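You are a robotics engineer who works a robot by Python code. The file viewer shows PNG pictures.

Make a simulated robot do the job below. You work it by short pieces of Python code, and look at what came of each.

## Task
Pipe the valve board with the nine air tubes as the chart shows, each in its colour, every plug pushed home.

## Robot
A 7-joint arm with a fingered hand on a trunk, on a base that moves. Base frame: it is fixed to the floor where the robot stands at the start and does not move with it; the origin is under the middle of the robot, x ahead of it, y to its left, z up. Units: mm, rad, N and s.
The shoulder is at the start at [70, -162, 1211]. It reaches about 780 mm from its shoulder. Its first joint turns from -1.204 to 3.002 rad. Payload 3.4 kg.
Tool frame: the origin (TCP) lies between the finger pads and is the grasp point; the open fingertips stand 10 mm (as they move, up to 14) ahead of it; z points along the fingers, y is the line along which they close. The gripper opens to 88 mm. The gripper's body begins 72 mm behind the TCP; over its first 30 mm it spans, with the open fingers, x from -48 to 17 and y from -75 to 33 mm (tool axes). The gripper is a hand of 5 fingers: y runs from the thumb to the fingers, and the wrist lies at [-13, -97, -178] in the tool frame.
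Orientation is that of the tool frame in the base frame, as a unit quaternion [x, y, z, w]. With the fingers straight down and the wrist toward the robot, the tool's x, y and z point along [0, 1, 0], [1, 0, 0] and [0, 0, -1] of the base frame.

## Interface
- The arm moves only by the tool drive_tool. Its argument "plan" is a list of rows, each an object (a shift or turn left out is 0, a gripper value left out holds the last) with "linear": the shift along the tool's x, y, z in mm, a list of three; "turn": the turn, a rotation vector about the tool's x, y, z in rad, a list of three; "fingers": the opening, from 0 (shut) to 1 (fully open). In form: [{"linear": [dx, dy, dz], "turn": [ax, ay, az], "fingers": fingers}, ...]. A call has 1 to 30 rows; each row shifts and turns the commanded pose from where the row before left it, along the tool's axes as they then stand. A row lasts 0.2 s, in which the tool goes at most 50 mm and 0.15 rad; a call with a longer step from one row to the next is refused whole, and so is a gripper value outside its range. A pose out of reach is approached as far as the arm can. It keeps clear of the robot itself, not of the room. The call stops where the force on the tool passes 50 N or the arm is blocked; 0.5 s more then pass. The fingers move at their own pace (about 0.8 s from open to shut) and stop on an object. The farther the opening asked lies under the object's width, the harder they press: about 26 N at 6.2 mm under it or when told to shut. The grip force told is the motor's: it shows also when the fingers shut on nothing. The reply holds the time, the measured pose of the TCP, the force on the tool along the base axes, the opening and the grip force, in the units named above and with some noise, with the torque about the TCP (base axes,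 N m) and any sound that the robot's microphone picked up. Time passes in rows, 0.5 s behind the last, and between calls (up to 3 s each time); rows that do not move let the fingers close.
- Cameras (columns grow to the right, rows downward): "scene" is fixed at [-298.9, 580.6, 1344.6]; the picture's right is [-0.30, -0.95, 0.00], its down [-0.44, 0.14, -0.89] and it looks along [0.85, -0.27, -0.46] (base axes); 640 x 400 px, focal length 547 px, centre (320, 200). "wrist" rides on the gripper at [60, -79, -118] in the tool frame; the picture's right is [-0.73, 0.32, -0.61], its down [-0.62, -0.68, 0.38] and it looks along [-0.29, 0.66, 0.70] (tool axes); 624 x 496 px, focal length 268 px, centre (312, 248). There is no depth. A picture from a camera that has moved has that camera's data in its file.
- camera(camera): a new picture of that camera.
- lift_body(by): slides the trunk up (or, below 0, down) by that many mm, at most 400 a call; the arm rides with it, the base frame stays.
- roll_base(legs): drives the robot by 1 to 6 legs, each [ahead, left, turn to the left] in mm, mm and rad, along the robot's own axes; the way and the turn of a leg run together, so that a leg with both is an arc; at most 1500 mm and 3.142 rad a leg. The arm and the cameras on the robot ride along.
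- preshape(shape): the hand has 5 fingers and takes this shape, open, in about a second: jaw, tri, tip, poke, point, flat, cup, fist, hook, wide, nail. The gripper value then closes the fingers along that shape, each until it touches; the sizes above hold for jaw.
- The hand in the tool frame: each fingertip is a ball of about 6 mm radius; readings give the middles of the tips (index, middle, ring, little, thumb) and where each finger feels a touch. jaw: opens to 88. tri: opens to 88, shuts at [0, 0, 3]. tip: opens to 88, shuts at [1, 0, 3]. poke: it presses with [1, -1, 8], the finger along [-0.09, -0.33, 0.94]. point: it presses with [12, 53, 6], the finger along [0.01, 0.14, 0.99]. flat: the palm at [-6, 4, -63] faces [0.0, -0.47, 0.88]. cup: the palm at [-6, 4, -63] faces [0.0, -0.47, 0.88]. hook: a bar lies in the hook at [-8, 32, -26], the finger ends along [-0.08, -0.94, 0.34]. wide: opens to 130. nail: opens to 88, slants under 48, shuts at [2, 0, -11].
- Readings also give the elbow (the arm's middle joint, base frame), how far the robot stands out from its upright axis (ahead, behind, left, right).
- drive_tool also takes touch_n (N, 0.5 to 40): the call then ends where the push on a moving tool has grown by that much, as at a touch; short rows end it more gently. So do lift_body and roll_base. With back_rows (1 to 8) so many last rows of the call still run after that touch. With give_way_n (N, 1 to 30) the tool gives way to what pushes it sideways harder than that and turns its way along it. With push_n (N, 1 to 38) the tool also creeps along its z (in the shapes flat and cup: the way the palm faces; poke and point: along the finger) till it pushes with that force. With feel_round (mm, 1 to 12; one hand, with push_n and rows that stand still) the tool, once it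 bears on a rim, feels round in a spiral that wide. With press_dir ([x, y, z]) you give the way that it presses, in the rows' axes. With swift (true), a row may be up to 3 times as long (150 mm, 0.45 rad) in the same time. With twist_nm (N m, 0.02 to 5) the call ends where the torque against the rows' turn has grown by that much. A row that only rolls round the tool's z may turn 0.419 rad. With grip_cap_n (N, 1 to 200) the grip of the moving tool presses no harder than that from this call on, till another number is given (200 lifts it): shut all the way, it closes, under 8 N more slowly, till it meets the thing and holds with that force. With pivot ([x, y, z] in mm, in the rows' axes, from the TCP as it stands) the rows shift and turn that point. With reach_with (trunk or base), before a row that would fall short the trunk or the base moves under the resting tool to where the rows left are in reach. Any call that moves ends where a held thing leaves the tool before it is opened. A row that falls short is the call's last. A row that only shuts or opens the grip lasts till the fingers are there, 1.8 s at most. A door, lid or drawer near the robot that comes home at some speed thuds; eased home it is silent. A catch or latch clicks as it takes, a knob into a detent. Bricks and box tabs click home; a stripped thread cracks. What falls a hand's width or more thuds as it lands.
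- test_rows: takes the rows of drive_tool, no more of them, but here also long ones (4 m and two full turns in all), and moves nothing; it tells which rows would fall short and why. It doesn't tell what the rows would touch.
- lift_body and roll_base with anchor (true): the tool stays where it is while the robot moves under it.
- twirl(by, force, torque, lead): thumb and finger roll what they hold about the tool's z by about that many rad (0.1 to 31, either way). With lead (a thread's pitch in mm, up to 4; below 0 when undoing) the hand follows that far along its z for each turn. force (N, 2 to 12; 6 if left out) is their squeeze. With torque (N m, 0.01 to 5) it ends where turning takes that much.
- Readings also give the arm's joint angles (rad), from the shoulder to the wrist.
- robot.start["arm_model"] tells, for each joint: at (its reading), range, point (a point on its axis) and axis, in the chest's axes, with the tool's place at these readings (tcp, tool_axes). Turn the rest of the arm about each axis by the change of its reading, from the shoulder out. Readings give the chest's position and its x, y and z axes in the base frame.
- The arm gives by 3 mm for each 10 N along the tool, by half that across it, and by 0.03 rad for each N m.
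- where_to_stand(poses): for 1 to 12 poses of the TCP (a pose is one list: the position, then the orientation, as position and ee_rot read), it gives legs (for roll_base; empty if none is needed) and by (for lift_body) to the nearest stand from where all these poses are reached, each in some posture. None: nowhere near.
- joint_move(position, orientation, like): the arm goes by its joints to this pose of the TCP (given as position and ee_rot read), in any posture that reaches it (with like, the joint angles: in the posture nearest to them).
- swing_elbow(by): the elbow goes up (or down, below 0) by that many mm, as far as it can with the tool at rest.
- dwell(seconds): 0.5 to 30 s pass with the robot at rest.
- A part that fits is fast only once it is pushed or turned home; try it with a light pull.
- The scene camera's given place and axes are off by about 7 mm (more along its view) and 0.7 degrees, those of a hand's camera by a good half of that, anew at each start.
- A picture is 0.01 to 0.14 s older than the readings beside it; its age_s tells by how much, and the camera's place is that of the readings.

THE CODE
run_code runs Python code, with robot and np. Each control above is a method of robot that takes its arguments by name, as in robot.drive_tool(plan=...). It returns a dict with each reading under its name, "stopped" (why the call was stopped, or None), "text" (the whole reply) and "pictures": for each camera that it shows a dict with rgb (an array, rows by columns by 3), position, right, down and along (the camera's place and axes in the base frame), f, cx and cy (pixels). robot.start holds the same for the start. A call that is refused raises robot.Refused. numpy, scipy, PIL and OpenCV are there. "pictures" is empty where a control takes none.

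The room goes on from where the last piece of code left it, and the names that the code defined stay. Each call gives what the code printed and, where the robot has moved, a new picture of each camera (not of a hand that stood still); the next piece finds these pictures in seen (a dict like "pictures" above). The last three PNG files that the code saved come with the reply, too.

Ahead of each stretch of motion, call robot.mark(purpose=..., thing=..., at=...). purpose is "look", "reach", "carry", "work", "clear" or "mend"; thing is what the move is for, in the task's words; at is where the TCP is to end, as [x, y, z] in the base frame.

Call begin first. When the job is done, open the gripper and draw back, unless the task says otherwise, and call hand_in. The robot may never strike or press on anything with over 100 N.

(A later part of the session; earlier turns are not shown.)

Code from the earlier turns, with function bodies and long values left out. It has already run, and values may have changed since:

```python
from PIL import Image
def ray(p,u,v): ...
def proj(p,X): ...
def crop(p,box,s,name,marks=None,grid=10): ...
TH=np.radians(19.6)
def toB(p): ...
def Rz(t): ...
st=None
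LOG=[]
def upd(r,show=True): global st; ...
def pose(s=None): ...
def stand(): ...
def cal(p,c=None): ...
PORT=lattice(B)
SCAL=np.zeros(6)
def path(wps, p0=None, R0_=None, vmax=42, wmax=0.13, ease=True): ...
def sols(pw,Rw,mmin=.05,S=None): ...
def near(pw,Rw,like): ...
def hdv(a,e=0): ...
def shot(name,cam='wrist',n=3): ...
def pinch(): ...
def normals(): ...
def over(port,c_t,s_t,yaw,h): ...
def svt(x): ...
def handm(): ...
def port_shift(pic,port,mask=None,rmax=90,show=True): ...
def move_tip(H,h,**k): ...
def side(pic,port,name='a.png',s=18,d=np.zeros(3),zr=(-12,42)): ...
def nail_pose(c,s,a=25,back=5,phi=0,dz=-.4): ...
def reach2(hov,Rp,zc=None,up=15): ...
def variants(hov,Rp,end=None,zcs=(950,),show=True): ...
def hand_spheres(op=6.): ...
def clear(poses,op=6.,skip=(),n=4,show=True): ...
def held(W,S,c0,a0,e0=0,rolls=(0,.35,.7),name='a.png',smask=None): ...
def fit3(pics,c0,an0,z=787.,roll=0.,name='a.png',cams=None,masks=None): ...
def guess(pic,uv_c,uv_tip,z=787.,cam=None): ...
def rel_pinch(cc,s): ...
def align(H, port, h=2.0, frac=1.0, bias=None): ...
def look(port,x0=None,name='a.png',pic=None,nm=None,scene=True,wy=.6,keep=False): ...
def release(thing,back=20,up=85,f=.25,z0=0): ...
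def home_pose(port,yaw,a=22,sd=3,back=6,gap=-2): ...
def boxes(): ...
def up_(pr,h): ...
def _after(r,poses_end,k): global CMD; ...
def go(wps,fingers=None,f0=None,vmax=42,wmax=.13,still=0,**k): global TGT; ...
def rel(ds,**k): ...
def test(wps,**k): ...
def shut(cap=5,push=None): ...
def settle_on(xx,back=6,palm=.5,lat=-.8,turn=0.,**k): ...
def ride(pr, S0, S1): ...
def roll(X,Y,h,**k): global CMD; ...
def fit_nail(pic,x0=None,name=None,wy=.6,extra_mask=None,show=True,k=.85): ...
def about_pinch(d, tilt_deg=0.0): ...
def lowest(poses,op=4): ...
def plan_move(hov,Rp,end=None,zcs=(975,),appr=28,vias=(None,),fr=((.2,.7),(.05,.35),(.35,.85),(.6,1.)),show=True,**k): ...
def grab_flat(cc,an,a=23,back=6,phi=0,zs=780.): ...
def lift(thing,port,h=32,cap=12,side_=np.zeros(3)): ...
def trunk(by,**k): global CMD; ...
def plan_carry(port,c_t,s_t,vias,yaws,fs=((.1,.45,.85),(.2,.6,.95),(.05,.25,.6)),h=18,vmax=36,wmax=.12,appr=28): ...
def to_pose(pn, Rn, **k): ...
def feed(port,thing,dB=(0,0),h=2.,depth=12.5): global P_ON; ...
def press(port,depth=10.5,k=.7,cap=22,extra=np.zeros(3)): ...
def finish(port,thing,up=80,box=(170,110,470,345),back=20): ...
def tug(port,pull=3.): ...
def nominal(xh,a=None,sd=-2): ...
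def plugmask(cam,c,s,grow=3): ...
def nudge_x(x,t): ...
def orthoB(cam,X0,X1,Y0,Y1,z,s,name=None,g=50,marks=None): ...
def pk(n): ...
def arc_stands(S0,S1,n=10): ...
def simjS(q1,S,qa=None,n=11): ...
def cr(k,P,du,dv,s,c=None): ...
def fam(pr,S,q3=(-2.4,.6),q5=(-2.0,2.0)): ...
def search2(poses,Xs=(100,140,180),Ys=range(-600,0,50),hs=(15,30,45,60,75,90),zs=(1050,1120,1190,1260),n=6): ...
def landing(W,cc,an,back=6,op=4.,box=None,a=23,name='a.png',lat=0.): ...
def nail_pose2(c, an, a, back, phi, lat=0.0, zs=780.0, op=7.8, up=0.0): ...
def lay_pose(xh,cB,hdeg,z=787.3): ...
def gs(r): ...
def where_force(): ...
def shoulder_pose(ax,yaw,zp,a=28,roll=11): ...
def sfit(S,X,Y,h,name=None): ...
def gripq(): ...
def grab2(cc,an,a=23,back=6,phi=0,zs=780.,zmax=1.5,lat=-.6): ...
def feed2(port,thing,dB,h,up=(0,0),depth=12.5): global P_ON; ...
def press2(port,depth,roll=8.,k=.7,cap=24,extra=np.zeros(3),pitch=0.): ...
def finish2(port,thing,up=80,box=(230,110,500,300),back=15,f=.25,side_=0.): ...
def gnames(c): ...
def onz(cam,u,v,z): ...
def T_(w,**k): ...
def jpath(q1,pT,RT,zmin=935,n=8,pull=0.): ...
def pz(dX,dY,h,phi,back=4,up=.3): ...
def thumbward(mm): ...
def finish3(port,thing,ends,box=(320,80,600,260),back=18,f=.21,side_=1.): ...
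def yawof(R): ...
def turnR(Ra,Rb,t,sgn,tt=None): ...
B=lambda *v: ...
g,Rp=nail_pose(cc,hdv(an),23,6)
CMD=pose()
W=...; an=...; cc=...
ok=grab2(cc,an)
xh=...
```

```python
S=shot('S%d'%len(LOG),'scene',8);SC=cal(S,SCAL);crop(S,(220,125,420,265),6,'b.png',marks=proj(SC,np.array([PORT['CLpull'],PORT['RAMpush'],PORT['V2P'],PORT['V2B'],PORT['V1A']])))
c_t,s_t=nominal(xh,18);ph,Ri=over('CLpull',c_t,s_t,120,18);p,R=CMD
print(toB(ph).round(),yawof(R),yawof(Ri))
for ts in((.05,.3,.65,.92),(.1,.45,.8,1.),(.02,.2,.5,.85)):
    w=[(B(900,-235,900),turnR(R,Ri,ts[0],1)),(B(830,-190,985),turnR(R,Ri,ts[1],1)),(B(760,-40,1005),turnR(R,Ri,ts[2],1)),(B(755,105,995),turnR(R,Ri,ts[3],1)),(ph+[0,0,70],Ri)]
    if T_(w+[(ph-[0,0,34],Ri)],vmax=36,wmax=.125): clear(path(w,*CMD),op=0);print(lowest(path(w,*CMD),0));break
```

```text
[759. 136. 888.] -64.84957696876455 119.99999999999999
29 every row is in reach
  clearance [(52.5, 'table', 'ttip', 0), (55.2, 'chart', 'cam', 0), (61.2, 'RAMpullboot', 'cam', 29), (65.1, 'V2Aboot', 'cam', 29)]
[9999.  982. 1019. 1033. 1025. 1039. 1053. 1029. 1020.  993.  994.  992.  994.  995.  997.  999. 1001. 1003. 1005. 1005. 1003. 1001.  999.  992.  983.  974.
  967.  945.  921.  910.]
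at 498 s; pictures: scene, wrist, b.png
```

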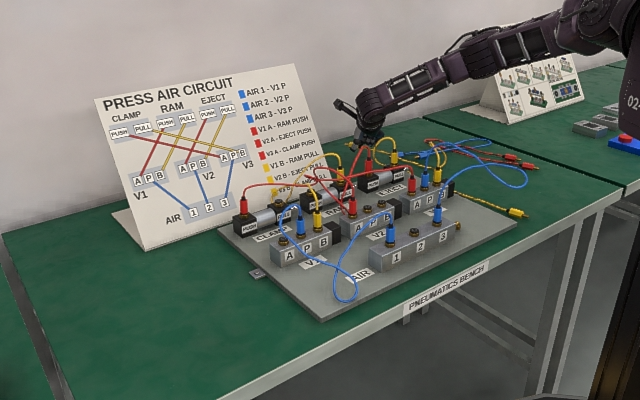

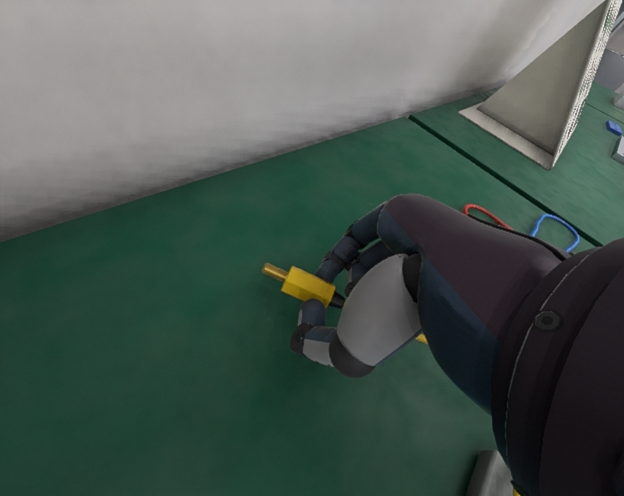

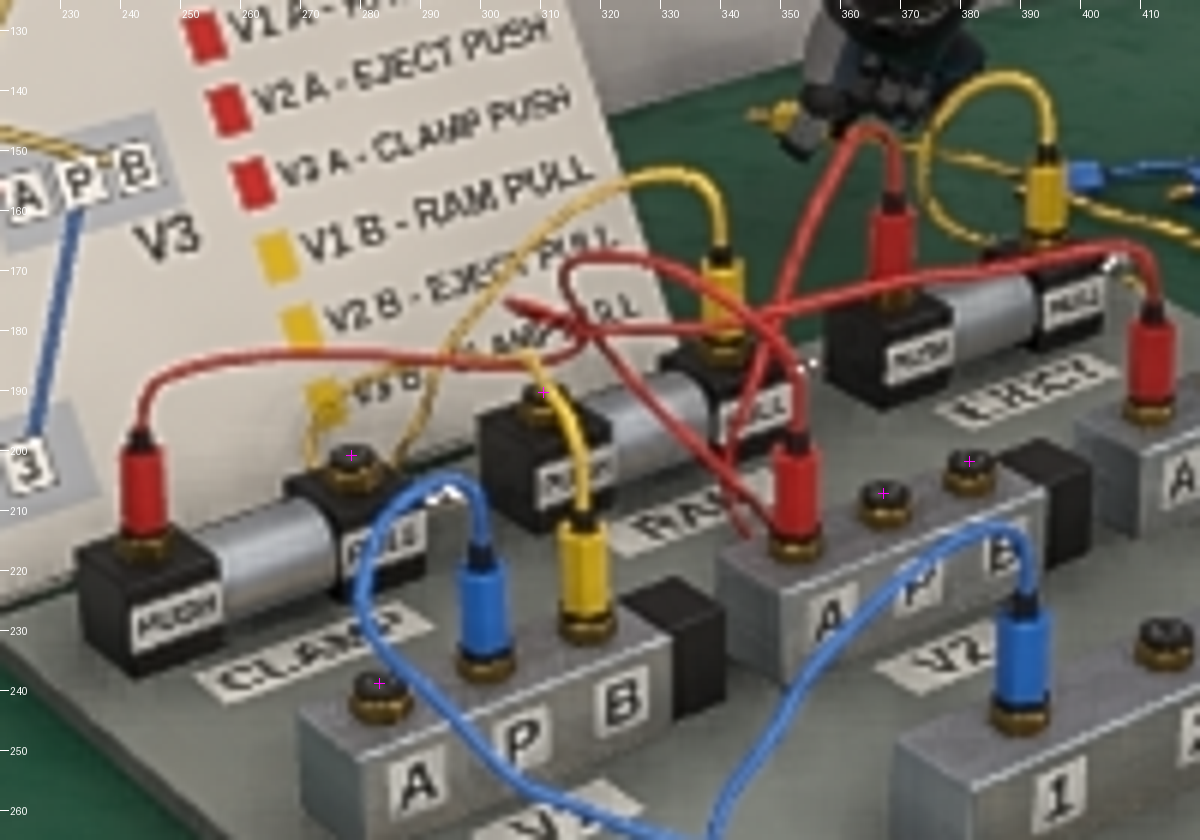

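```python
go(w,vmax=36,wmax=.125);normals()
W=shot('W%d'%len(LOG));Image.fromarray(W['rgb']).resize((1248,992),Image.BICUBIC).save('a.png')
S=shot('S%d'%len(LOG),'scene',8);crop(S,(200,85,460,265),5,'b.png')
```

```text
t 504.9 stop None p [673.3 378.  963.4] F [-0.2, 0.5, 0.1] open 8.6 grip 5.5 q [-1.16  2.46  0.05  1.66 -0.56 -0.95  1.67] marg -0.0
  err [ 3.4 -4.5  5.3] [-24.  21. -56.] elbow [ 620. -144. 1271.] 
   index centre [  3.5   8.3 -11.1] z 964.2 touch-centre (tool) [-0.4 -2.5  0.1] elev 6.0
   thumb centre [  3.1 -12.6 -11.8] z 964.1 touch-centre (tool) [-0.7  4.5  0.7] elev 7.0
at 505 s; pictures: scene, wrist, a.png, b.png
```

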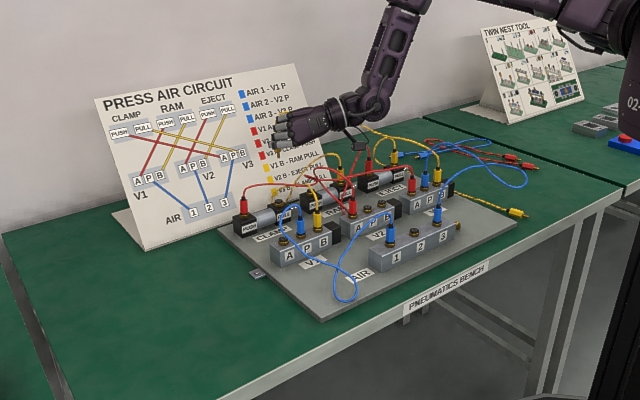

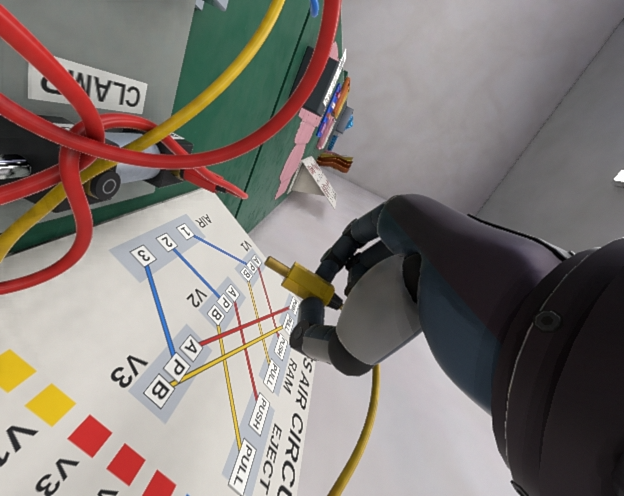

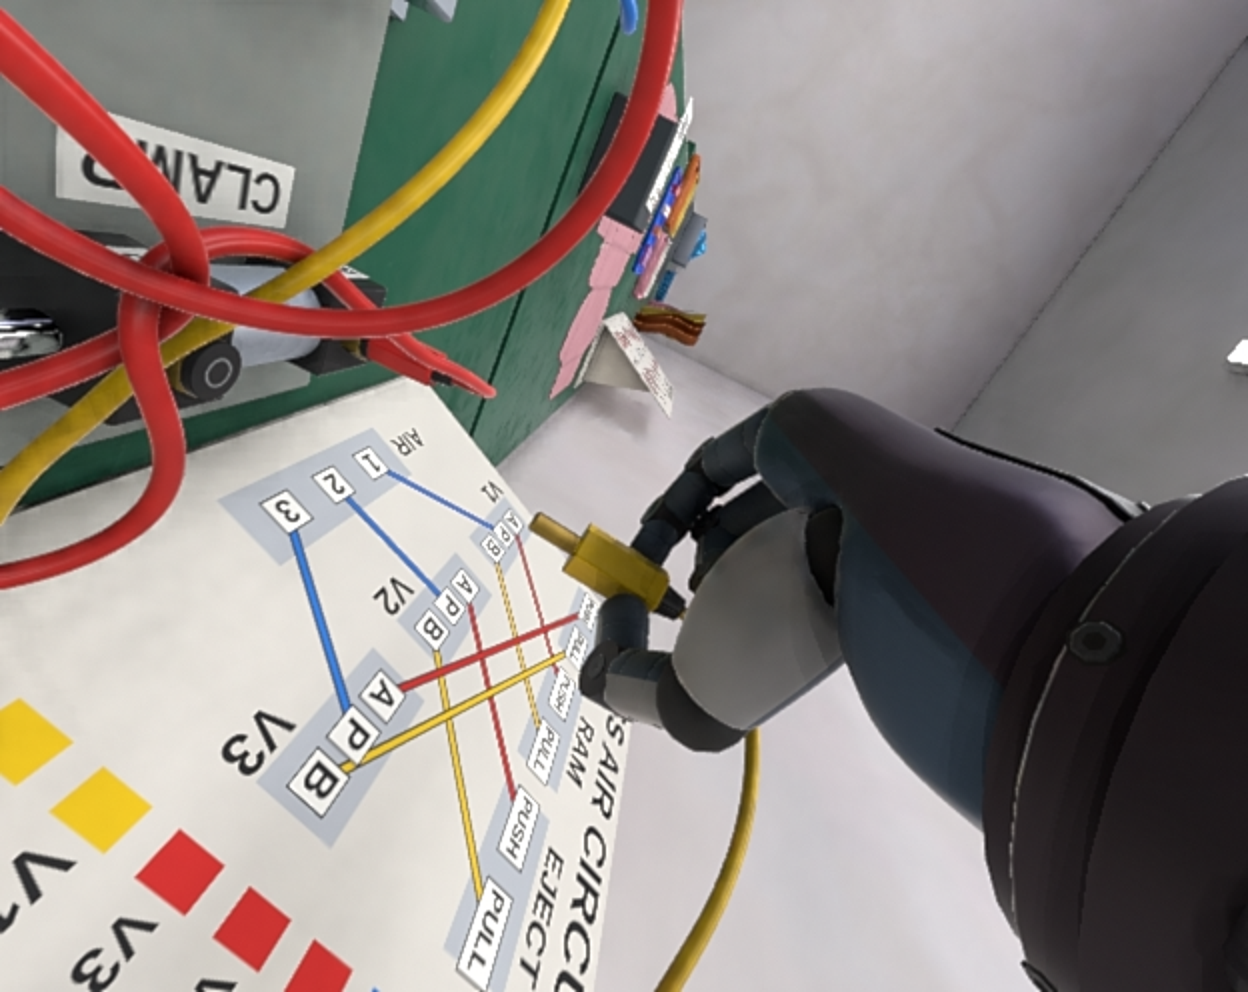

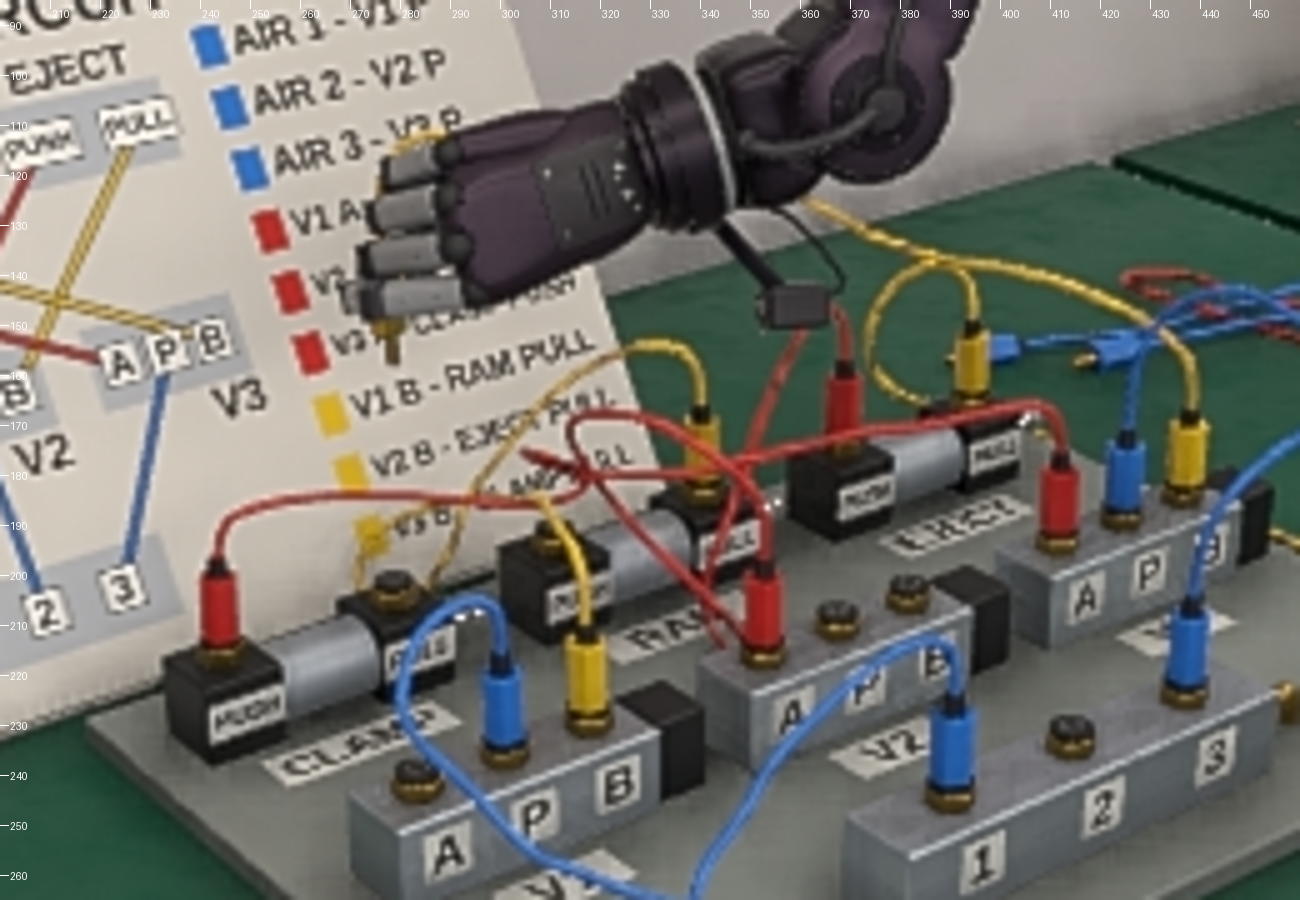

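```python
def dens(P,n=20):
    P=np.array(P,float);return np.concatenate([np.linspace(P[i],P[i+1],n,endpoint=False) for i in range(len(P)-1)]+[P[-1:]])
def tri_curve(camA,ptsA,camB,polyB,tol=2.5):
    PB_=dens(polyB);out=[]
    for u,v in ptsA:
        o,d=ray(camA,u,v);d=d/np.linalg.norm(d);c_=[]
        for ub,vb in PB_:
            o2,d2=ray(camB,ub,vb);d2=d2/np.linalg.norm(d2);n=np.cross(d,d2);t=np.cross(o2-o,d2)@n/(n@n);c_.append((abs((o2-o)@n)/np.linalg.norm(n),t))
        c_=np.array(c_);k=[i for i in range(len(c_)) if c_[i,0]<tol and c_[i,0]<=c_[max(0,i-6):i+7,0].min() and c_[i,1]>10]
        print((u,v),[(toB(o+d*c_[i,1]).round().tolist(),round(c_[i,0],1),PB_[i].round().tolist()) for i in k]);out.append([toB(o+d*c_[i,1]) for i in k])
    return out
WC=cal(W);SC=cal(S,SCAL);print('cam',toB(WC['position']).round())
print('yellow');ty=tri_curve(WC,[(278,0),(230,75),(160,133),(85,177),(55,200),(0,250)],SC,[(316.5,209),(315,197),(310,187),(306,183.5),(295,184),(280,188),(273,194),(271,202)])
clp=[(243.5,196),(246,188),(260,184),(280,184),(300,185.5),(312,185),(317,181),(312,177),(304,175),(316,180),(345,179),(380,170),(407,165.5),(412,172)]
v2a=[(353,197),(351,184),(340,174),(325,168),(316,168),(313.5,172),(317,180),(330,197),(345,213)]
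print('redA');tri_curve(WC,[(333,0),(310,85),(260,137),(170,161),(100,150),(0,105)],SC,v2a)
print('redB');tri_curve(WC,[(200,165),(150,128),(110,120),(80,135),(50,175),(0,197)],SC,clp)
print('redC');tri_curve(WC,[(0,20),(70,90),(95,130),(70,180),(86,225),(65,265),(0,290)],SC,clp)
Hs,Hr,Hn=hand_spheres(0);Xb=(ph-[0,0,32]+Hs@Ri.T)@Rz(TH)
for x_,r_,n_ in zip(Xb,Hr,Hn): print(n_,x_.round(),r_)
Q,e,m=sols(*pose(),mmin=-.05);k=Q[:,5]<0
for i in np.where(k)[0][::2]: print(Q[i].round(2),toB(e[i]).round())
```

```text
cam [676.  -3. 941.]
yellow
(278, 0) [([644.0, 120.0, 896.0], np.float64(0.4), [313.0, 192.0])]
(230, 75) [([674.0, 106.0, 893.0], np.float64(0.0), [309.0, 186.0])]
(160, 133) [([701.0, 91.0, 882.0], np.float64(0.0), [307.0, 185.0])]
(85, 177) [([722.0, 77.0, 870.0], np.float64(0.0), [307.0, 185.0])]
(55, 200) [([731.0, 72.0, 866.0], np.float64(0.2), [307.0, 184.0])]
(0, 250) [([751.0, 63.0, 858.0], np.float64(0.2), [305.0, 184.0])]
redA
(333, 0) [([652.0, 73.0, 925.0], np.float64(0.4), [330.0, 170.0]), ([639.0, 111.0, 917.0], np.float64(0.3), [318.0, 182.0])]
(310, 85) [([668.0, 80.0, 926.0], np.float64(0.2), [322.0, 168.0]), ([666.0, 101.0, 922.0], np.float64(0.4), [314.0, 173.0])]
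(260, 137) [([686.0, 77.0, 919.0], np.float64(0.2), [318.0, 168.0]), ([686.0, 83.0, 917.0], np.float64(0.0), [315.0, 170.0])]
(170, 161) [([696.0, 53.0, 909.0], np.float64(0.0), [325.0, 168.0]), ([702.0, 73.0, 898.0], np.float64(0.3), [315.0, 174.0])]
(100, 150) [([696.0, 43.0, 903.0], np.float64(0.1), [329.0, 170.0]), ([706.0, 65.0, 884.0], np.float64(0.0), [317.0, 180.0])]
(0, 105) [([692.0, 33.0, 897.0], np.float64(0.0), [334.0, 172.0]), ([702.0, 56.0, 868.0], np.float64(0.3), [322.0, 186.0])]
redB
(200, 165) [([714.0, 119.0, 885.0], np.float64(0.4), [292.0, 185.0]), ([705.0, 89.0, 899.0], np.float64(0.0), [307.0, 176.0]), ([705.0, 91.0, 898.0], np.float64(0.4), [306.0, 176.0])]
(150, 128) [([700.0, 88.0, 880.0], np.float64(0.1), [309.0, 185.0]), ([697.0, 75.0, 889.0], np.float64(0.1), [316.0, 180.0]), ([697.0, 75.0, 889.0], np.float64(0.3), [315.0, 180.0])]
(110, 120) [([698.0, 69.0, 883.0], np.float64(2.3), [317.0, 181.0]), ([697.0, 64.0, 887.0], np.float64(0.6), [320.0, 180.0])]
(80, 135) [([704.0, 64.0, 879.0], np.float64(2.5), [317.0, 181.0]), ([702.0, 60.0, 883.0], np.float64(0.4), [320.0, 180.0])]
(50, 175) [([721.0, 69.0, 867.0], np.float64(0.1), [311.0, 185.0]), ([716.0, 59.0, 877.0], np.float64(0.1), [316.0, 180.0]), ([715.0, 58.0, 878.0], np.float64(0.8), [317.0, 180.0])]
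(0, 197) [([729.0, 60.0, 862.0], np.float64(0.3), [312.0, 185.0]), ([723.0, 53.0, 871.0], np.float64(0.1), [317.0, 181.0]), ([722.0, 52.0, 873.0], np.float64(0.2), [317.0, 180.0])]
redC
(0, 20) [([683.0, 42.0, 886.0], np.float64(0.6), [333.0, 179.0])]
(70, 90) [([691.0, 53.0, 886.0], np.float64(0.7), [326.0, 180.0])]
(95, 130) [([702.0, 66.0, 881.0], np.float64(1.9), [317.0, 181.0]), ([700.0, 62.0, 885.0], np.float64(0.9), [320.0, 180.0])]
(70, 180) [([724.0, 75.0, 867.0], np.float64(0.1), [308.0, 185.0]), ([716.0, 62.0, 879.0], np.float64(0.2), [315.0, 179.0]), ([716.0, 62.0, 879.0], np.float64(0.3), [315.0, 180.0])]
(86, 225) [([747.0, 88.0, 863.0], np.float64(0.4), [296.0, 185.0]), ([730.0, 66.0, 882.0], np.float64(0.0), [310.0, 176.0]), ([731.0, 67.0, 881.0], np.float64(0.1), [309.0, 177.0])]
(65, 265) [([772.0, 89.0, 855.0], np.float64(0.4), [289.0, 185.0]), ([747.0, 65.0, 878.0], np.float64(0.1), [305.0, 176.0])]
(0, 290) [([780.0, 73.0, 846.0], np.float64(0.5), [293.0, 185.0]), ([753.0, 53.0, 871.0], np.float64(0.2), [308.0, 176.0]), ([754.0, 54.0, 870.0], np.float64(0.0), [308.0, 176.0])]
itip [745. 138. 858.] 6.3
iDIP [737. 150. 859.] 7.3
iPIP [716. 154. 863.] 8.0
iprox [703. 141. 866.] 8.0
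iMCP [689. 126. 869.] 11.0
ttip [757. 118. 858.] 6.5
tIP [761. 100. 859.] 8.3
tMP [746.  84. 869.] 11.0
tbase [730.  69. 876.] 16.0
thenar [712.  49. 887.] 22.0
mDIP [738. 123. 872.] 7.0
mPIP [730. 143. 872.] 8.0
rPIP [730. 141. 887.] 8.0
lPIP [729. 136. 903.] 7.5
lMCP [701. 123. 915.] 10.0
palm1 [691.  95. 887.] 24.0
palm2 [695.  96. 907.] 23.0
palm3 [686.  51. 902.] 32.0
cuff [677.  11. 911.] 38.0
wrist [666. -33. 920.] 48.0
cam [683.  -5. 832.] 24.0
[ 1.8   1.04 -2.54  1.65 -0.56 -0.71  1.18] [ 660. -222. 1213.]
[ 1.51  1.16 -2.09  1.65 -0.49 -0.6   0.88] [ 664. -253. 1174.]
[ 1.05  1.2  -1.47  1.65 -0.35 -0.52  0.53] [ 660. -275. 1131.]
[ 0.64  1.13 -0.89  1.65 -0.14 -0.47  0.1 ] [ 646. -289. 1085.]
[ 0.4   0.99 -0.5   1.65  0.11 -0.46 -0.36] [ 625. -292. 1041.]
[ 0.3   0.83 -0.22  1.65  0.34 -0.51 -0.79] [ 597. -285. 1001.]
[ 0.27  0.65 -0.01  1.65  0.48 -0.6  -1.15] [ 565. -268.  968.]
[ 0.29  0.47  0.17  1.65  0.56 -0.7  -1.45] [ 530. -242.  944.]
[ 0.34  0.3   0.35  1.65  0.58 -0.81 -1.7 ] [ 496. -209.  931.]
[ 0.42  0.14  0.52  1.65  0.57 -0.92 -1.93] [ 464. -172.  930.]
[ 0.52 -0.    0.71  1.65  0.53 -1.03 -2.14] [ 436. -133.  940.]
[ 0.65 -0.13  0.91  1.65  0.46 -1.13 -2.35] [415. -94. 962.]
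[ 0.8  -0.22  1.13  1.65  0.38 -1.22 -2.55] [402. -58. 993.]
[ 0.97 -0.28  1.36  1.65  0.28 -1.28 -2.76] [ 398.  -28. 1031.]
[ 1.16 -0.29  1.61  1.65  0.18 -1.33 -2.96] [ 403.   -5. 1075.]
[ 1.51 -0.19  2.08  1.65 -0.05 -1.36  2.9 ] [ 438.   11. 1164.]
[ 1.65 -0.09  2.3   1.65 -0.17 -1.33  2.69] [ 465.    4. 1204.]
[ 1.77  0.04  2.49  1.65 -0.27 -1.29  2.48] [ 498.  -13. 1237.]
[-1.17  2.61 -0.12  1.65 -0.52 -1.04  1.86] [ 599. -108. 1276.]
[-1.16  2.44  0.07  1.65 -0.57 -0.94  1.65] [ 626. -148. 1265.]
at 505 s; pictures: none, as the robot has not moved
```

```python
S0=stand();print(S0)
for nm,pr in(('now',(ph+[0,0,70],Ri)),('hover',(ph,Ri)),('home',(ph-[0,0,34],Ri))):
  for dz in(-60,0,60,110):
    Q,e,m=sols(*pr,S=(S0[0],S0[1],S0[2],S0[3]+dz),mmin=-.1);k=(Q[:,5]<0)&(Q[:,1]>1.57)&(Q[:,0]<0)
    if k.any(): i=np.where(k)[0][m[k].argmax()];print(nm,dz,Q[i].round(2),toB(e[i]).round(),m[i].round(2))
    else: print(nm,dz,None)
print(robot.start['arm_model'])
```

```text
(np.float64(180.737595754355), np.float64(-290.4586226658375), np.float64(1.1899154666091114), 1197.8)
now -60 [-0.99  2.34  0.09  1.72 -0.64 -0.81  1.57] [ 631. -183. 1234.] 0.16
now 0 [-1.2   2.52 -0.02  1.61 -0.63 -1.02  1.79] [ 613. -125. 1262.] -0.05
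now 60 None
now 110 None
hover -60 [-1.24  2.52 -0.    1.59 -0.63 -1.03  1.79] [ 614. -123. 1193.] -0.09
hover 0 None
hover 60 None
hover 110 None
home -60 None
home 0 None
home 60 None
home 110 None
{'at': [-0.26686, 2.54591, -0.36931, 2.14344, 0.70389, -0.05428, 1.74934], 'range': [[-1.15192, 2.96706], [-0.40143, 2.56563], [-2.56563, 2.56563], [0.03491, 2.51327], [-2.86234, 2.86234], [-1.41372, 1.41372], [-3.00197, 3.00197]], 'point': [[69.7, -92.7, 0.2], [69.7, -159.3, 0.3], [89.9, -211.1, 74.4], [161.2, -340.7, 234.8], [229.0, -354.4, 180.1], [334.3, -345.4, 37.4], [367.4, -345.5, -6.5]], 'axis': [[0.0, -1.0, 0.002], [-0.9647, 0.0005, 0.2634], [0.2181, -0.5595, 0.7996], [0.4861, 0.7728, 0.4081], [0.5932, 0.0512, -0.8035], [0.7859, 0.1798, 0.5916], [0.6017, -0.0021, -0.7987]], 'slides': [False, False, False, False, False, False, False], 'tcp': [431.2, -333.2, -140.4], 'tool_axes': [[-0.0004, 1.0, -0.003], [1.0, 0.0004, -0.0001], [-0.0001, -0.003, -1.0]]}
at 505 s; pictures: none, as the robot has not moved
```

```python
T_([(ph,Ri),(ph-[0,0,34],Ri)],vmax=20)
def flipm(pr,S):
    Q,e,m=sols(*pr,S=S,mmin=-.1)
    if not len(Q): return -9,None
    k=(Q[:,5]<0)&(Q[:,1]>1.4)&(Q[:,0]<0.3)
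    if not k.any(): return -9,None
    i=np.where(k)[0][m[k].argmax()];return m[i],Q[i]
for dz in(0,-60,-110):
  for h in(68,80,90,100):
    for Y in(-290,-220):
        o=[flipm(pr,(181,Y,np.radians(h),S0[3]+dz)) for pr in((ph+[0,0,70],Ri),(ph-[0,0,36],Ri))]
        print(dz,h,Y,[round(float(x[0]),2) for x in o],None if o[1][1] is None else o[1][1].round(2))
q1=near(*pose(),np.array([1.05,1.2,-1.47,1.65,-.35,-.52,.53]));simjS(q1,S0,n=9)
```

```text
7 would fall short: row 1, 2, 3, 4, 5, 6, 7 (row 1: joint 1 at its end (1 is at the shoulder); short by 9.0 mm and 0.0 rad; another posture of the arm r
0 68 -290 [-0.05, -9.0] None
0 68 -220 [0.07, -9.0] None
0 80 -290 [0.82, -9.0] None
0 80 -220 [0.66, -9.0] None
0 90 -290 [0.67, -9.0] None
0 90 -220 [0.49, 0.51] [-0.62  1.47 -0.46  1.56 -1.17 -0.9   1.53]
0 100 -290 [0.49, 0.45] [-0.7   1.47 -0.42  1.42 -1.07 -0.91  1.63]
0 100 -220 [0.27, -9.0] None
-60 68 -290 [0.16, -9.0] None
-60 68 -220 [0.37, -9.0] None
-60 80 -290 [0.71, -9.0] None
-60 80 -220 [0.55, 0.71] [ 0.24  1.54 -1.07  1.74 -1.03 -0.7   1.28]
-60 90 -290 [0.67, 0.44] [-0.71  1.56 -0.15  1.61 -0.96 -0.73  1.36]
-60 90 -220 [0.53, 0.41] [-0.1   1.72 -1.07  1.75 -1.04 -1.    1.58]
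-60 100 -290 [0.53, 0.41] [-0.03  1.72 -1.19  1.61 -0.94 -1.    1.68]
-60 100 -220 [0.31, 0.19] [ 0.01  1.78 -1.48  1.72 -1.01 -1.22  1.78]
-110 68 -290 [0.3, -0.04] [-1.19  2.52 -0.02  1.62 -0.63 -1.01  1.78]
-110 68 -220 [0.55, 0.08] [-1.07  2.25 -0.03  1.8  -0.79 -1.02  1.6 ]
-110 80 -290 [0.65, 0.81] [ 0.13  1.41 -0.58  1.7  -0.59 -0.45  0.72]
-110 80 -220 [0.5, 0.65] [-0.06  1.7  -0.76  1.86 -0.92 -0.72  1.28]
-110 90 -290 [0.57, 0.68] [ 0.05  1.72 -0.91  1.74 -0.86 -0.73  1.37]
-110 90 -220 [0.42, 0.5] [ 0.23  1.85 -1.31  1.87 -1.01 -0.91  1.54]
-110 100 -290 [0.42, 0.5] [ 0.24  1.85 -1.38  1.73 -0.93 -0.92  1.64]
-110 100 -220 [0.31, 0.28] [ 0.21  1.93 -1.59  1.84 -1.03 -1.14  1.77]
0.0 [759. 131. 966.] low 944.0 chart 117.0 elbow [ 620. -142. 1270.] wrist [ 658.  -31. 1035.] tilt 70.0
0.12 [ 857.   56. 1044.] low 1003.0 chart 76.0 elbow [ 635. -210. 1306.] wrist [ 717.  -83. 1091.] tilt 80.0
0.25 [ 917.  -33. 1081.] low 1031.0 chart 52.0 elbow [ 642. -279. 1315.] wrist [ 751. -144. 1118.] tilt 83.0
0.38 [ 943. -106. 1073.] low 1025.0 chart 28.0 elbow [ 644. -337. 1296.] wrist [ 764. -193. 1112.] tilt 82.0
0.5 [ 942. -140. 1032.] low 996.0 chart 19.0 elbow [ 645. -375. 1258.] wrist [ 762. -216. 1084.] tilt 78.0
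0.62 [ 921. -124.  980.] low 958.0 chart 2.0 elbow [ 648. -386. 1211.] wrist [ 749. -206. 1049.] tilt 72.0
0.75 [882. -61. 942.] low 929.0 chart 19.0 elbow [ 652. -369. 1167.] wrist [ 726. -164. 1022.] tilt 68.0
0.88 [828.  31. 936.] low 923.0 chart 52.0 elbow [ 656. -329. 1138.] wrist [ 696. -101. 1015.] tilt 67.0
1.0 [761. 131. 965.] low 943.0 chart 115.0 elbow [ 658. -275. 1132.] wrist [ 659.  -31. 1034.] tilt 70.0
at 505 s; pictures: scene, wrist
```

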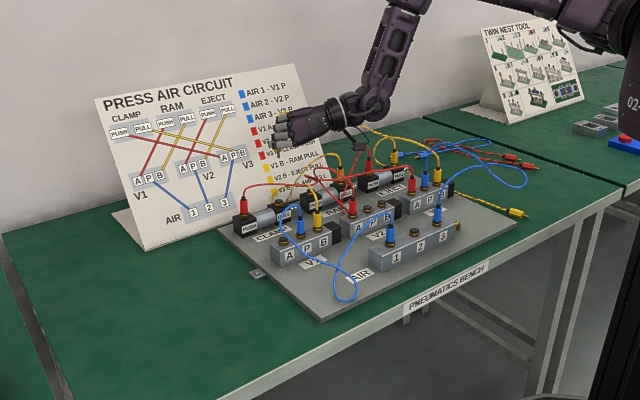

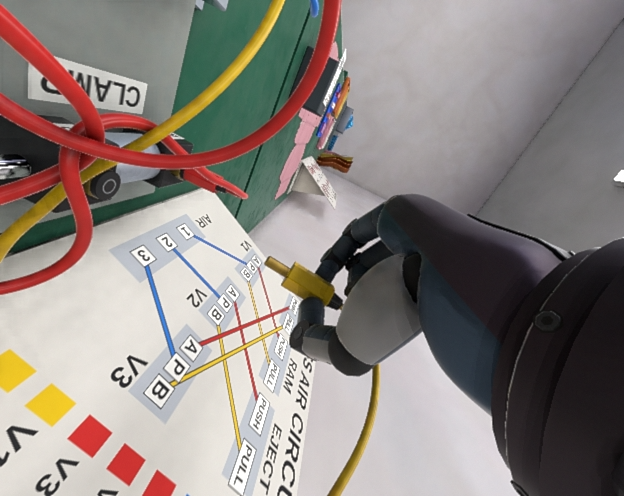

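```python
for h in(80,84):
  Q,e,m=sols(*pose(),S=(181,-290,np.radians(h),S0[3]),mmin=-.05);k=(Q[:,5]<0)&(e[:,2]>1030)&(toB(e)[:,0]>560)
  print(h)
  for i in np.where(k)[0][np.argsort(-e[k,2])]: print(Q[i].round(2),toB(e[i]).round())
```

```text
80
[-1.06  2.38 -0.32  1.74 -0.59 -1.12  1.88] [ 601.  -87. 1282.]
[-1.1   2.47 -0.38  1.74 -0.55 -1.18  1.98] [ 586.  -66. 1282.]
[-1.02  2.3  -0.25  1.74 -0.62 -1.06  1.78] [ 614. -108. 1279.]
[-1.14  2.55 -0.45  1.74 -0.51 -1.23  2.08] [ 570.  -46. 1278.]
[-0.99  2.21 -0.18  1.74 -0.64 -1.    1.68] [ 627. -130. 1273.]
[-0.96  2.12 -0.11  1.74 -0.66 -0.93  1.58] [ 637. -152. 1265.]
[-0.95  2.02 -0.03  1.74 -0.67 -0.87  1.47] [ 646. -173. 1253.]
[-0.96  1.93  0.07  1.74 -0.67 -0.8   1.36] [ 653. -194. 1239.]
[-1.    1.84  0.2   1.74 -0.66 -0.73  1.24] [ 657. -213. 1222.]
[-1.12  1.75  0.42  1.74 -0.63 -0.67  1.11] [ 660. -231. 1204.]
[ 1.62  1.46 -2.24  1.74 -0.59 -0.61  0.96] [ 660. -246. 1183.]
[ 0.68  1.48 -1.2   1.74 -0.52 -0.55  0.79] [ 658. -260. 1162.]
[ 0.1   1.42 -0.54  1.74 -0.44 -0.5   0.6 ] [ 654. -272. 1139.]
[-0.08  1.33 -0.26  1.74 -0.32 -0.46  0.39] [ 647. -280. 1116.]
[-0.14  1.24 -0.11  1.74 -0.18 -0.44  0.15] [ 639. -287. 1092.]
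[-0.16  1.15 -0.    1.74 -0.03 -0.42 -0.1 ] [ 629. -290. 1069.]
[-0.15  1.06  0.08  1.74  0.13 -0.43 -0.36] [ 617. -290. 1046.]
84
[-1.02  2.34 -0.42  1.75 -0.6  -1.17  1.93] [ 595.  -72. 1283.]
[-0.97  2.25 -0.37  1.75 -0.64 -1.1   1.83] [ 609.  -94. 1282.]
[-1.08  2.42 -0.47  1.75 -0.56 -1.23  2.02] [ 580.  -51. 1282.]
[-0.92  2.17 -0.32  1.75 -0.66 -1.04  1.73] [ 621. -117. 1278.]
[ 2.01  0.64  2.61  1.75 -0.52 -1.28  2.12] [ 565.  -31. 1277.]
[-1.14  2.51 -0.53  1.75 -0.52 -1.28  2.12] [ 565.  -31. 1277.]
[-0.87  2.08 -0.27  1.75 -0.68 -0.97  1.63] [ 632. -139. 1270.]
[-0.82  1.99 -0.22  1.75 -0.7  -0.9   1.53] [ 641. -161. 1260.]
[-0.77  1.9  -0.18  1.75 -0.7  -0.83  1.42] [ 648. -183. 1247.]
[-0.72  1.81 -0.13  1.75 -0.7  -0.76  1.31] [ 653. -203. 1231.]
[-0.66  1.71 -0.09  1.75 -0.68 -0.69  1.18] [ 656. -222. 1214.]
[-0.58  1.62 -0.09  1.75 -0.64 -0.63  1.04] [ 657. -239. 1194.]
[-0.66  1.53  0.1   1.75 -0.59 -0.57  0.89] [ 656. -254. 1173.]
[-0.57  1.44  0.09  1.75 -0.51 -0.51  0.71] [ 652. -266. 1150.]
[-0.51  1.34  0.13  1.75 -0.4  -0.46  0.5 ] [ 646. -276. 1127.]
[-0.46  1.25  0.17  1.75 -0.26 -0.43  0.26] [ 639. -284. 1103.]
[-0.41  1.16  0.22  1.75 -0.09 -0.41  0.  ] [ 629. -288. 1079.]
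[-0.36  1.07  0.26  1.75  0.08 -0.41 -0.27] [ 618. -290. 1056.]
[-0.31  0.98  0.31  1.75  0.25 -0.43 -0.53] [ 605. -288. 1034.]
at 505 s; pictures: none, as the robot has not moved
```

```python
robot.mark(purpose='carry',thing='yellow air tube, plug for CLAMP PULL',at=ph.tolist())
roll(181,-290,85,anchor=True);print(toB(np.array(st['elbow'])).round());normals()
if st['joint angles'][1]>1.4:
    r=upd(robot.swing_elbow(by=-(st['elbow'][2]-1115)));CMD=pose();print(toB(np.array(st['elbow'])).round())
T_([(ph,Ri),(ph-[0,0,34],Ri)],vmax=20)
```

```text
t 507.8 stop None p [669.6 379.8 965.1] F [0.3, 0.1, 0.6] open 8.6 grip 5.3 q [-0.88  2.14 -0.35  1.77 -0.67 -1.04  1.71] marg 0.27
  stand [ 178.55 -292.12    1.5  1198.6 ] tcp [758. 133. 965.]
[ 623. -115. 1280.]
   index centre [  3.5   8.3 -11.1] z 965.8 touch-centre (tool) [-0.5 -2.   0.4] elev 7.0
   thumb centre [  3.1 -12.6 -11.8] z 965.7 touch-centre (tool) [-0.3  4.6  1.2] elev 0.0
t 510.0 stop None p [671.1 378.1 964.3] F [-0.7, -0.1, -0.5] open 8.6 grip 5.3 q [ 0.18  1.6  -0.83  1.77 -0.65 -0.63  1.03] marg 0.75
[ 654. -240. 1196.]
7 every row is in reach
at 510 s; pictures: scene, wrist
```

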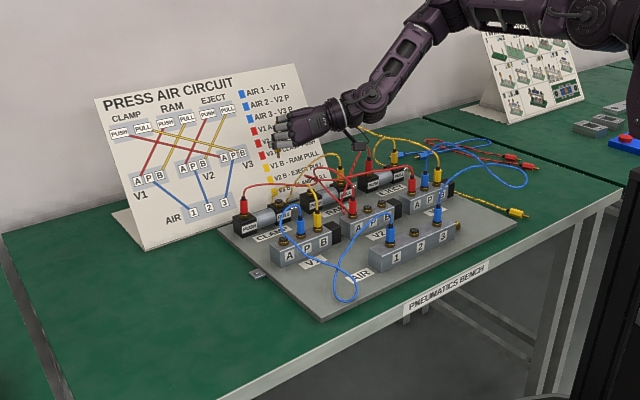

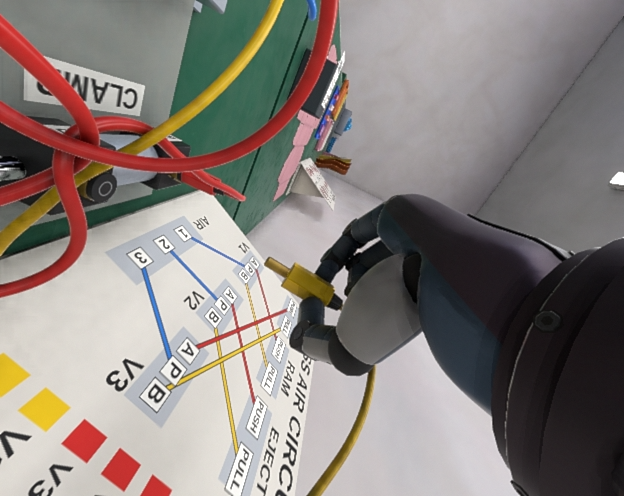

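```python
W=shot('W%d'%len(LOG));xh=fit_nail(W,xh,name='b.png')
ph,Ri=over('CLpull',xh[:3],svt(xh),122,18);clear([(ph-[0,0,34],Ri)],op=0,skip=('CLpull',),n=6)
go([(ph+[0,0,30],Ri),(ph,Ri)],vmax=16,wmax=.06,touch_n=6);normals()
H=look('CLpull',xh)
```

```text
held c [10.1 -0.8 -9.7] a 15.8 side 2.7 roll 14.0 ahead 7.0 off [-0.7  0.2] cost [np.float64(12.3), np.float64(13.2), np.float64(13.2)] tips [[35.5, 0.5, -2.5], [35.4, 0.8, -2.1], [35.4, 0.8, -2.1]]
   ray correction 0.5
  clearance [(16.8, 'board', 'cam', 0), (19.5, 'RAM', 'cam', 0), (19.8, 'CL', 'iDIP', 0), (25.4, 'RAMpush', 'tbase', 0), (28.2, 'V2Aboot', 'cuff', 0), (28.8, 'table', 'cam', 0)]
t 514.0 stop None p [670.8 385.4 888.2] F [0.4, -0.7, 0.6] open 8.6 grip 5.4 q [ 0.15  1.38 -0.85  1.53 -0.99 -0.57  1.1 ] marg 0.85
  err [-0.   2.6 -0.7] [1. 1. 1.] elbow [ 648. -231. 1126.] 
   index centre [  3.5   8.3 -11.1] z 887.5 touch-centre (tool) [-0.6 -2.5  0.8] elev 10.0
   thumb centre [  3.1 -12.6 -11.8] z 889.0 touch-centre (tool) [-1.2  4.5  0.9] elev 8.0
held c [ 10.3  -1.  -10. ] a 18.2 side 4.4 roll 13.0 ahead 7.2 off [-0.3  0.8] cost [np.float64(33.3), np.float64(33.3), np.float64(33.5)] tips [[35.4, 1.0, -1.7], [35.4, 1.0, -1.7], [35.4, 1.0, -1.8]]
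   ray correction 1.2
port shift [-0.9  0.4 -0.8] ['CLpush', 'CLpull', 'RAMpush'] cost 13.3
tip-port (bench) [ 2.4  3.6 18. ] axis [ 0.02  0.05 -1.  ] tilt 2.9
at 514 s; pictures: scene, wrist, b.png, a.png
```

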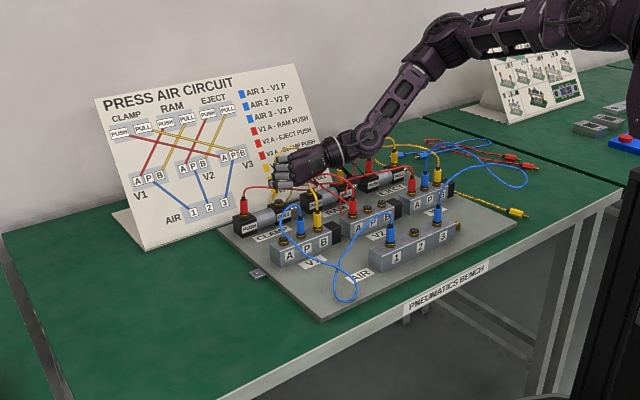

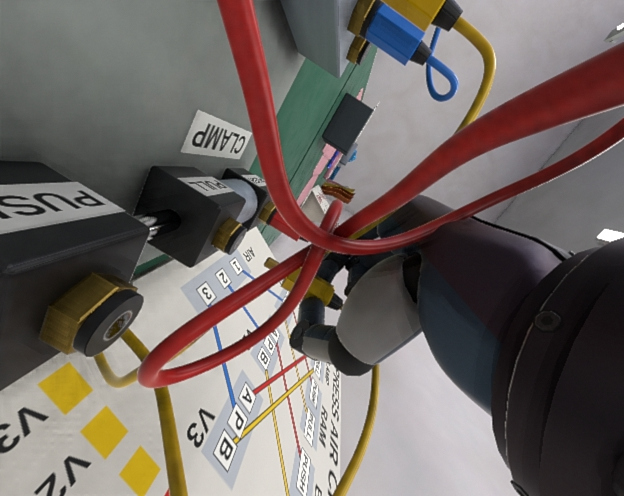

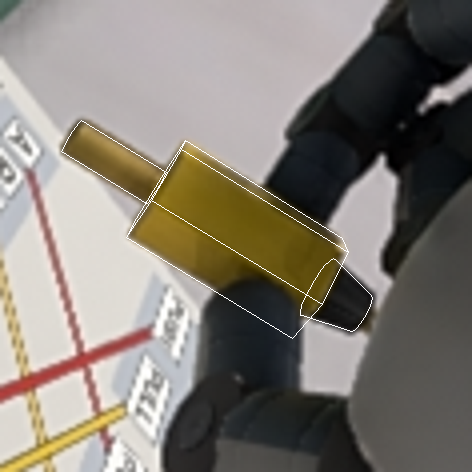

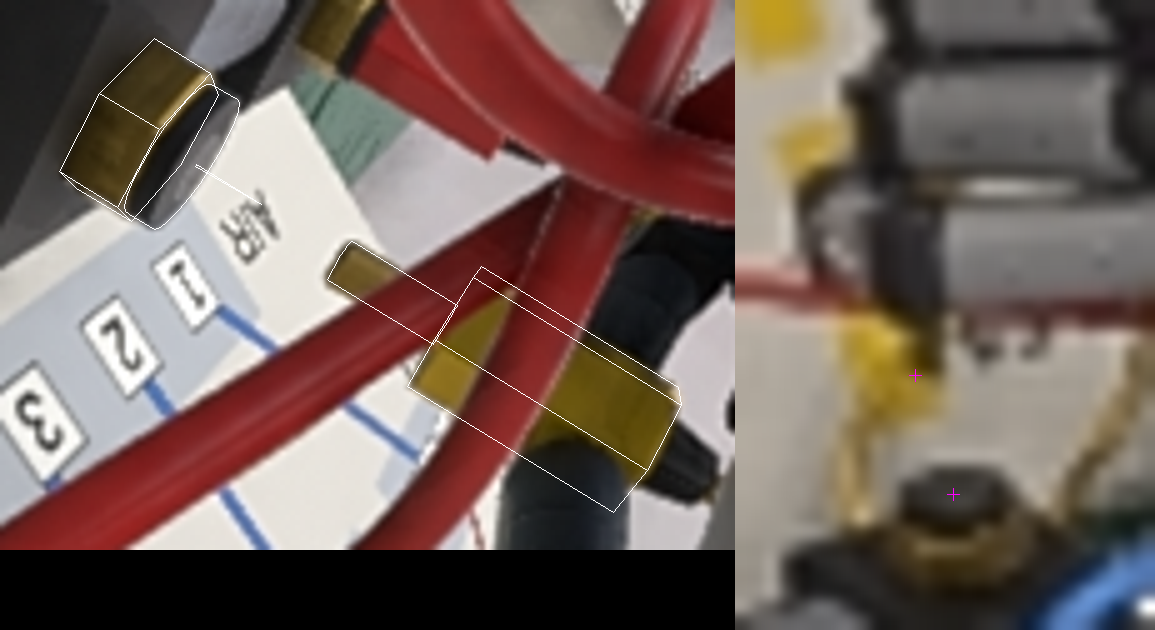

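```python
x=nudge_x(xh,-.5);H=look('CLpull',x,keep=True,pic=H['W'],name=None)
pn,Rn=align(H,'CLpull',2.,frac=.5);clear([(pn-[0,0,18],Rn)],op=0,skip=('CLpull',),n=5)
to_pose(pn,Rn,vmax=9,wmax=.08);normals()
H=look('CLpull',x,keep=True)
```

```text
port shift [-0.9  0.4 -0.8] ['CLpush', 'CLpull', 'RAMpush'] cost 13.3
tip-port (bench) [ 1.5  1.7 18. ] axis [-0.  0. -1.] tilt 0.1
  clearance [(16.0, 'board', 'cam', 0), (19.1, 'CL', 'iDIP', 0), (20.0, 'RAM', 'cam', 0), (25.1, 'RAMpush', 'tbase', 0), (27.1, 'V2Aboot', 'cuff', 0)]
t 514.9 stop None p [669.6 384.3 871.5] F [0.9, 0.1, 0.1] open 8.9 grip 5.4 q [ 0.14  1.34 -0.85  1.48 -1.04 -0.57  1.13] marg 0.85
  err [-0.3  1.9 -0.9] [ 0.  1. -0.] elbow [ 642. -227. 1114.] 
   index centre [  3.5   8.3 -11.1] z 870.8 touch-centre (tool) [-0.2 -2.   0.3] elev 6.0
   thumb centre [  3.1 -12.6 -11.8] z 872.3 touch-centre (tool) [0.1 4.7 0.8] elev -6.0
port shift [-1.2  0.9 -1.4] ['CLpush', 'CLpull', 'RAMpush'] cost 14.9
tip-port (bench) [0.3 0.5 1.9] axis [-0.  0. -1.] tilt 0.1
at 515 s; pictures: scene, wrist, a.png
```

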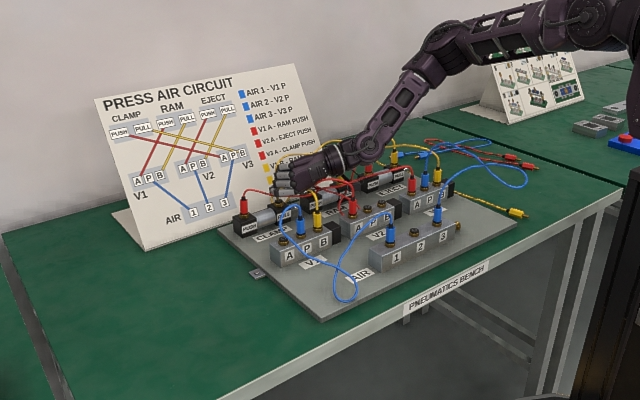

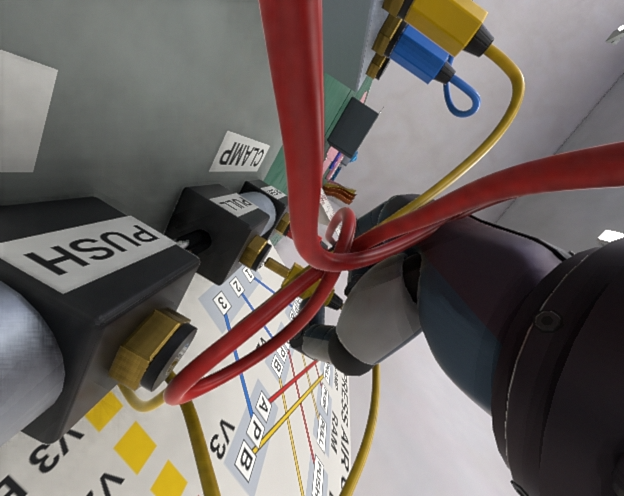

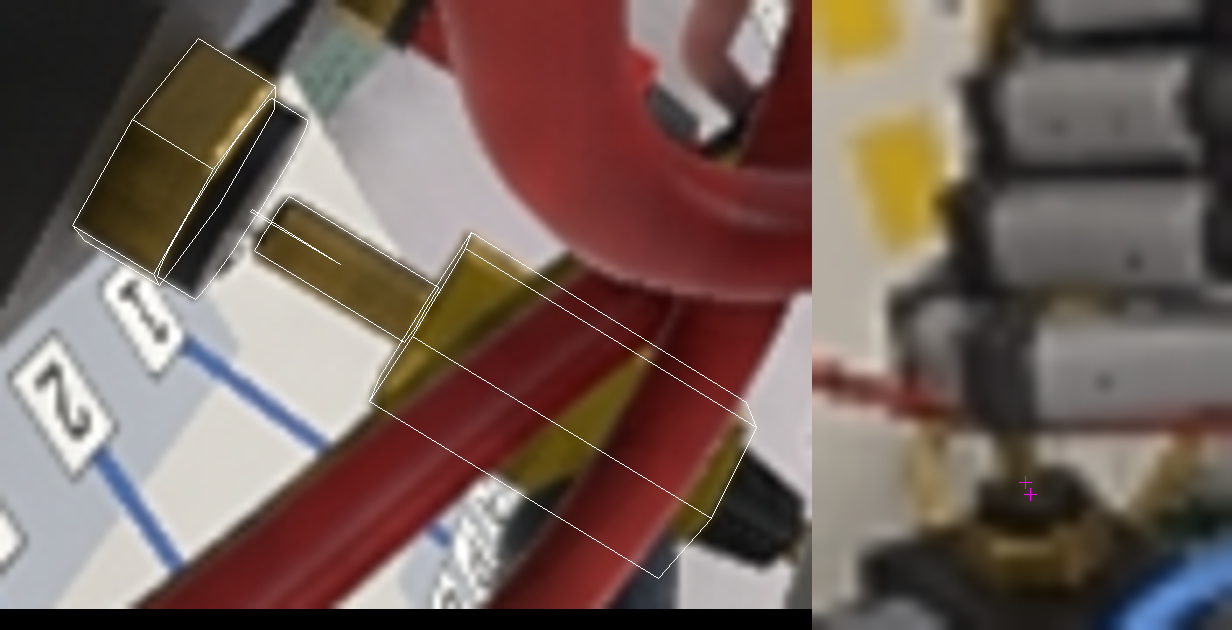

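```python
Sx=shot('Sx','scene',16);SC=cal(Sx,SCAL);u,v=proj(SC,PORT['CLpull']);print(u,v,proj(SC,H['tip']-H['d']))
b=(int(u)-10,int(v)-12,int(u)+10,int(v)+8)
a=Sx['rgb'][b[1]:b[3],b[0]:b[2]].astype(int);np.set_printoptions(linewidth=220)
print(np.arange(b[0],b[2]));print(a.sum(2)[5:18]//3)
im=Image.fromarray(Sx['rgb']).crop(b).resize((800,800),Image.LANCZOS);im.save('a.png')
```

```text
278.5644617811997 200.97633996158982 [278.22 200.16]
[268 269 270 271 272 273 274 275 276 277 278 279 280 281 282 283 284 285 286 287]
[[106 112  52  81  80  86  38  37  43  43  60 124 123 120 118  95 118 119 118 118]
 [ 86  82  65  73  88  88  41  35  42  44  56 115 118 116 116 114 116 114 113 111]
 [162  92  64  43  47  55  45  31  39  44  46  96 106 102 100  99  97  95  93  92]
 [162 155 156 102  86  69  73  52  33  40  39  57  66  71  66  70  69  68  70  73]
 [148 143 132 112  81 136 145 144  63  51  74 134 125 146 146 147 143 145 153 153]
 [146 136 120 124 107 129 132 155  91  51  71 138 144 164 165 160 145 155 161 109]
 [144 133 110 127 123 125 131 131  92  49  59  52  55  90 151 162 143 155 133  84]
 [140 128 117 116 119 128 121  55  48  35  48  35  37  33  91 160 150 149  95  70]
 [137 131 129 110 124 131 110  36  30  33  43  43  31  21  43 104 159 107  77  66]
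 [139 135 132 116 136 105  67  21  15  18  19  22  26  24  54  51  63  78  57  31]
 [147 142 112  62  50  38  47  54  40  26  22  28  61  60  54  50  27  36  51  38]
 [ 77  54  43  32  29  35  48  55  95  90  79  74  56  62  51  49  33  29  40  52]
 [ 25  33  36  39  35  34  39  47  51  41  41  41  46  65  55  37  31  34  39  38]]
at 515 s; pictures: a.png
```

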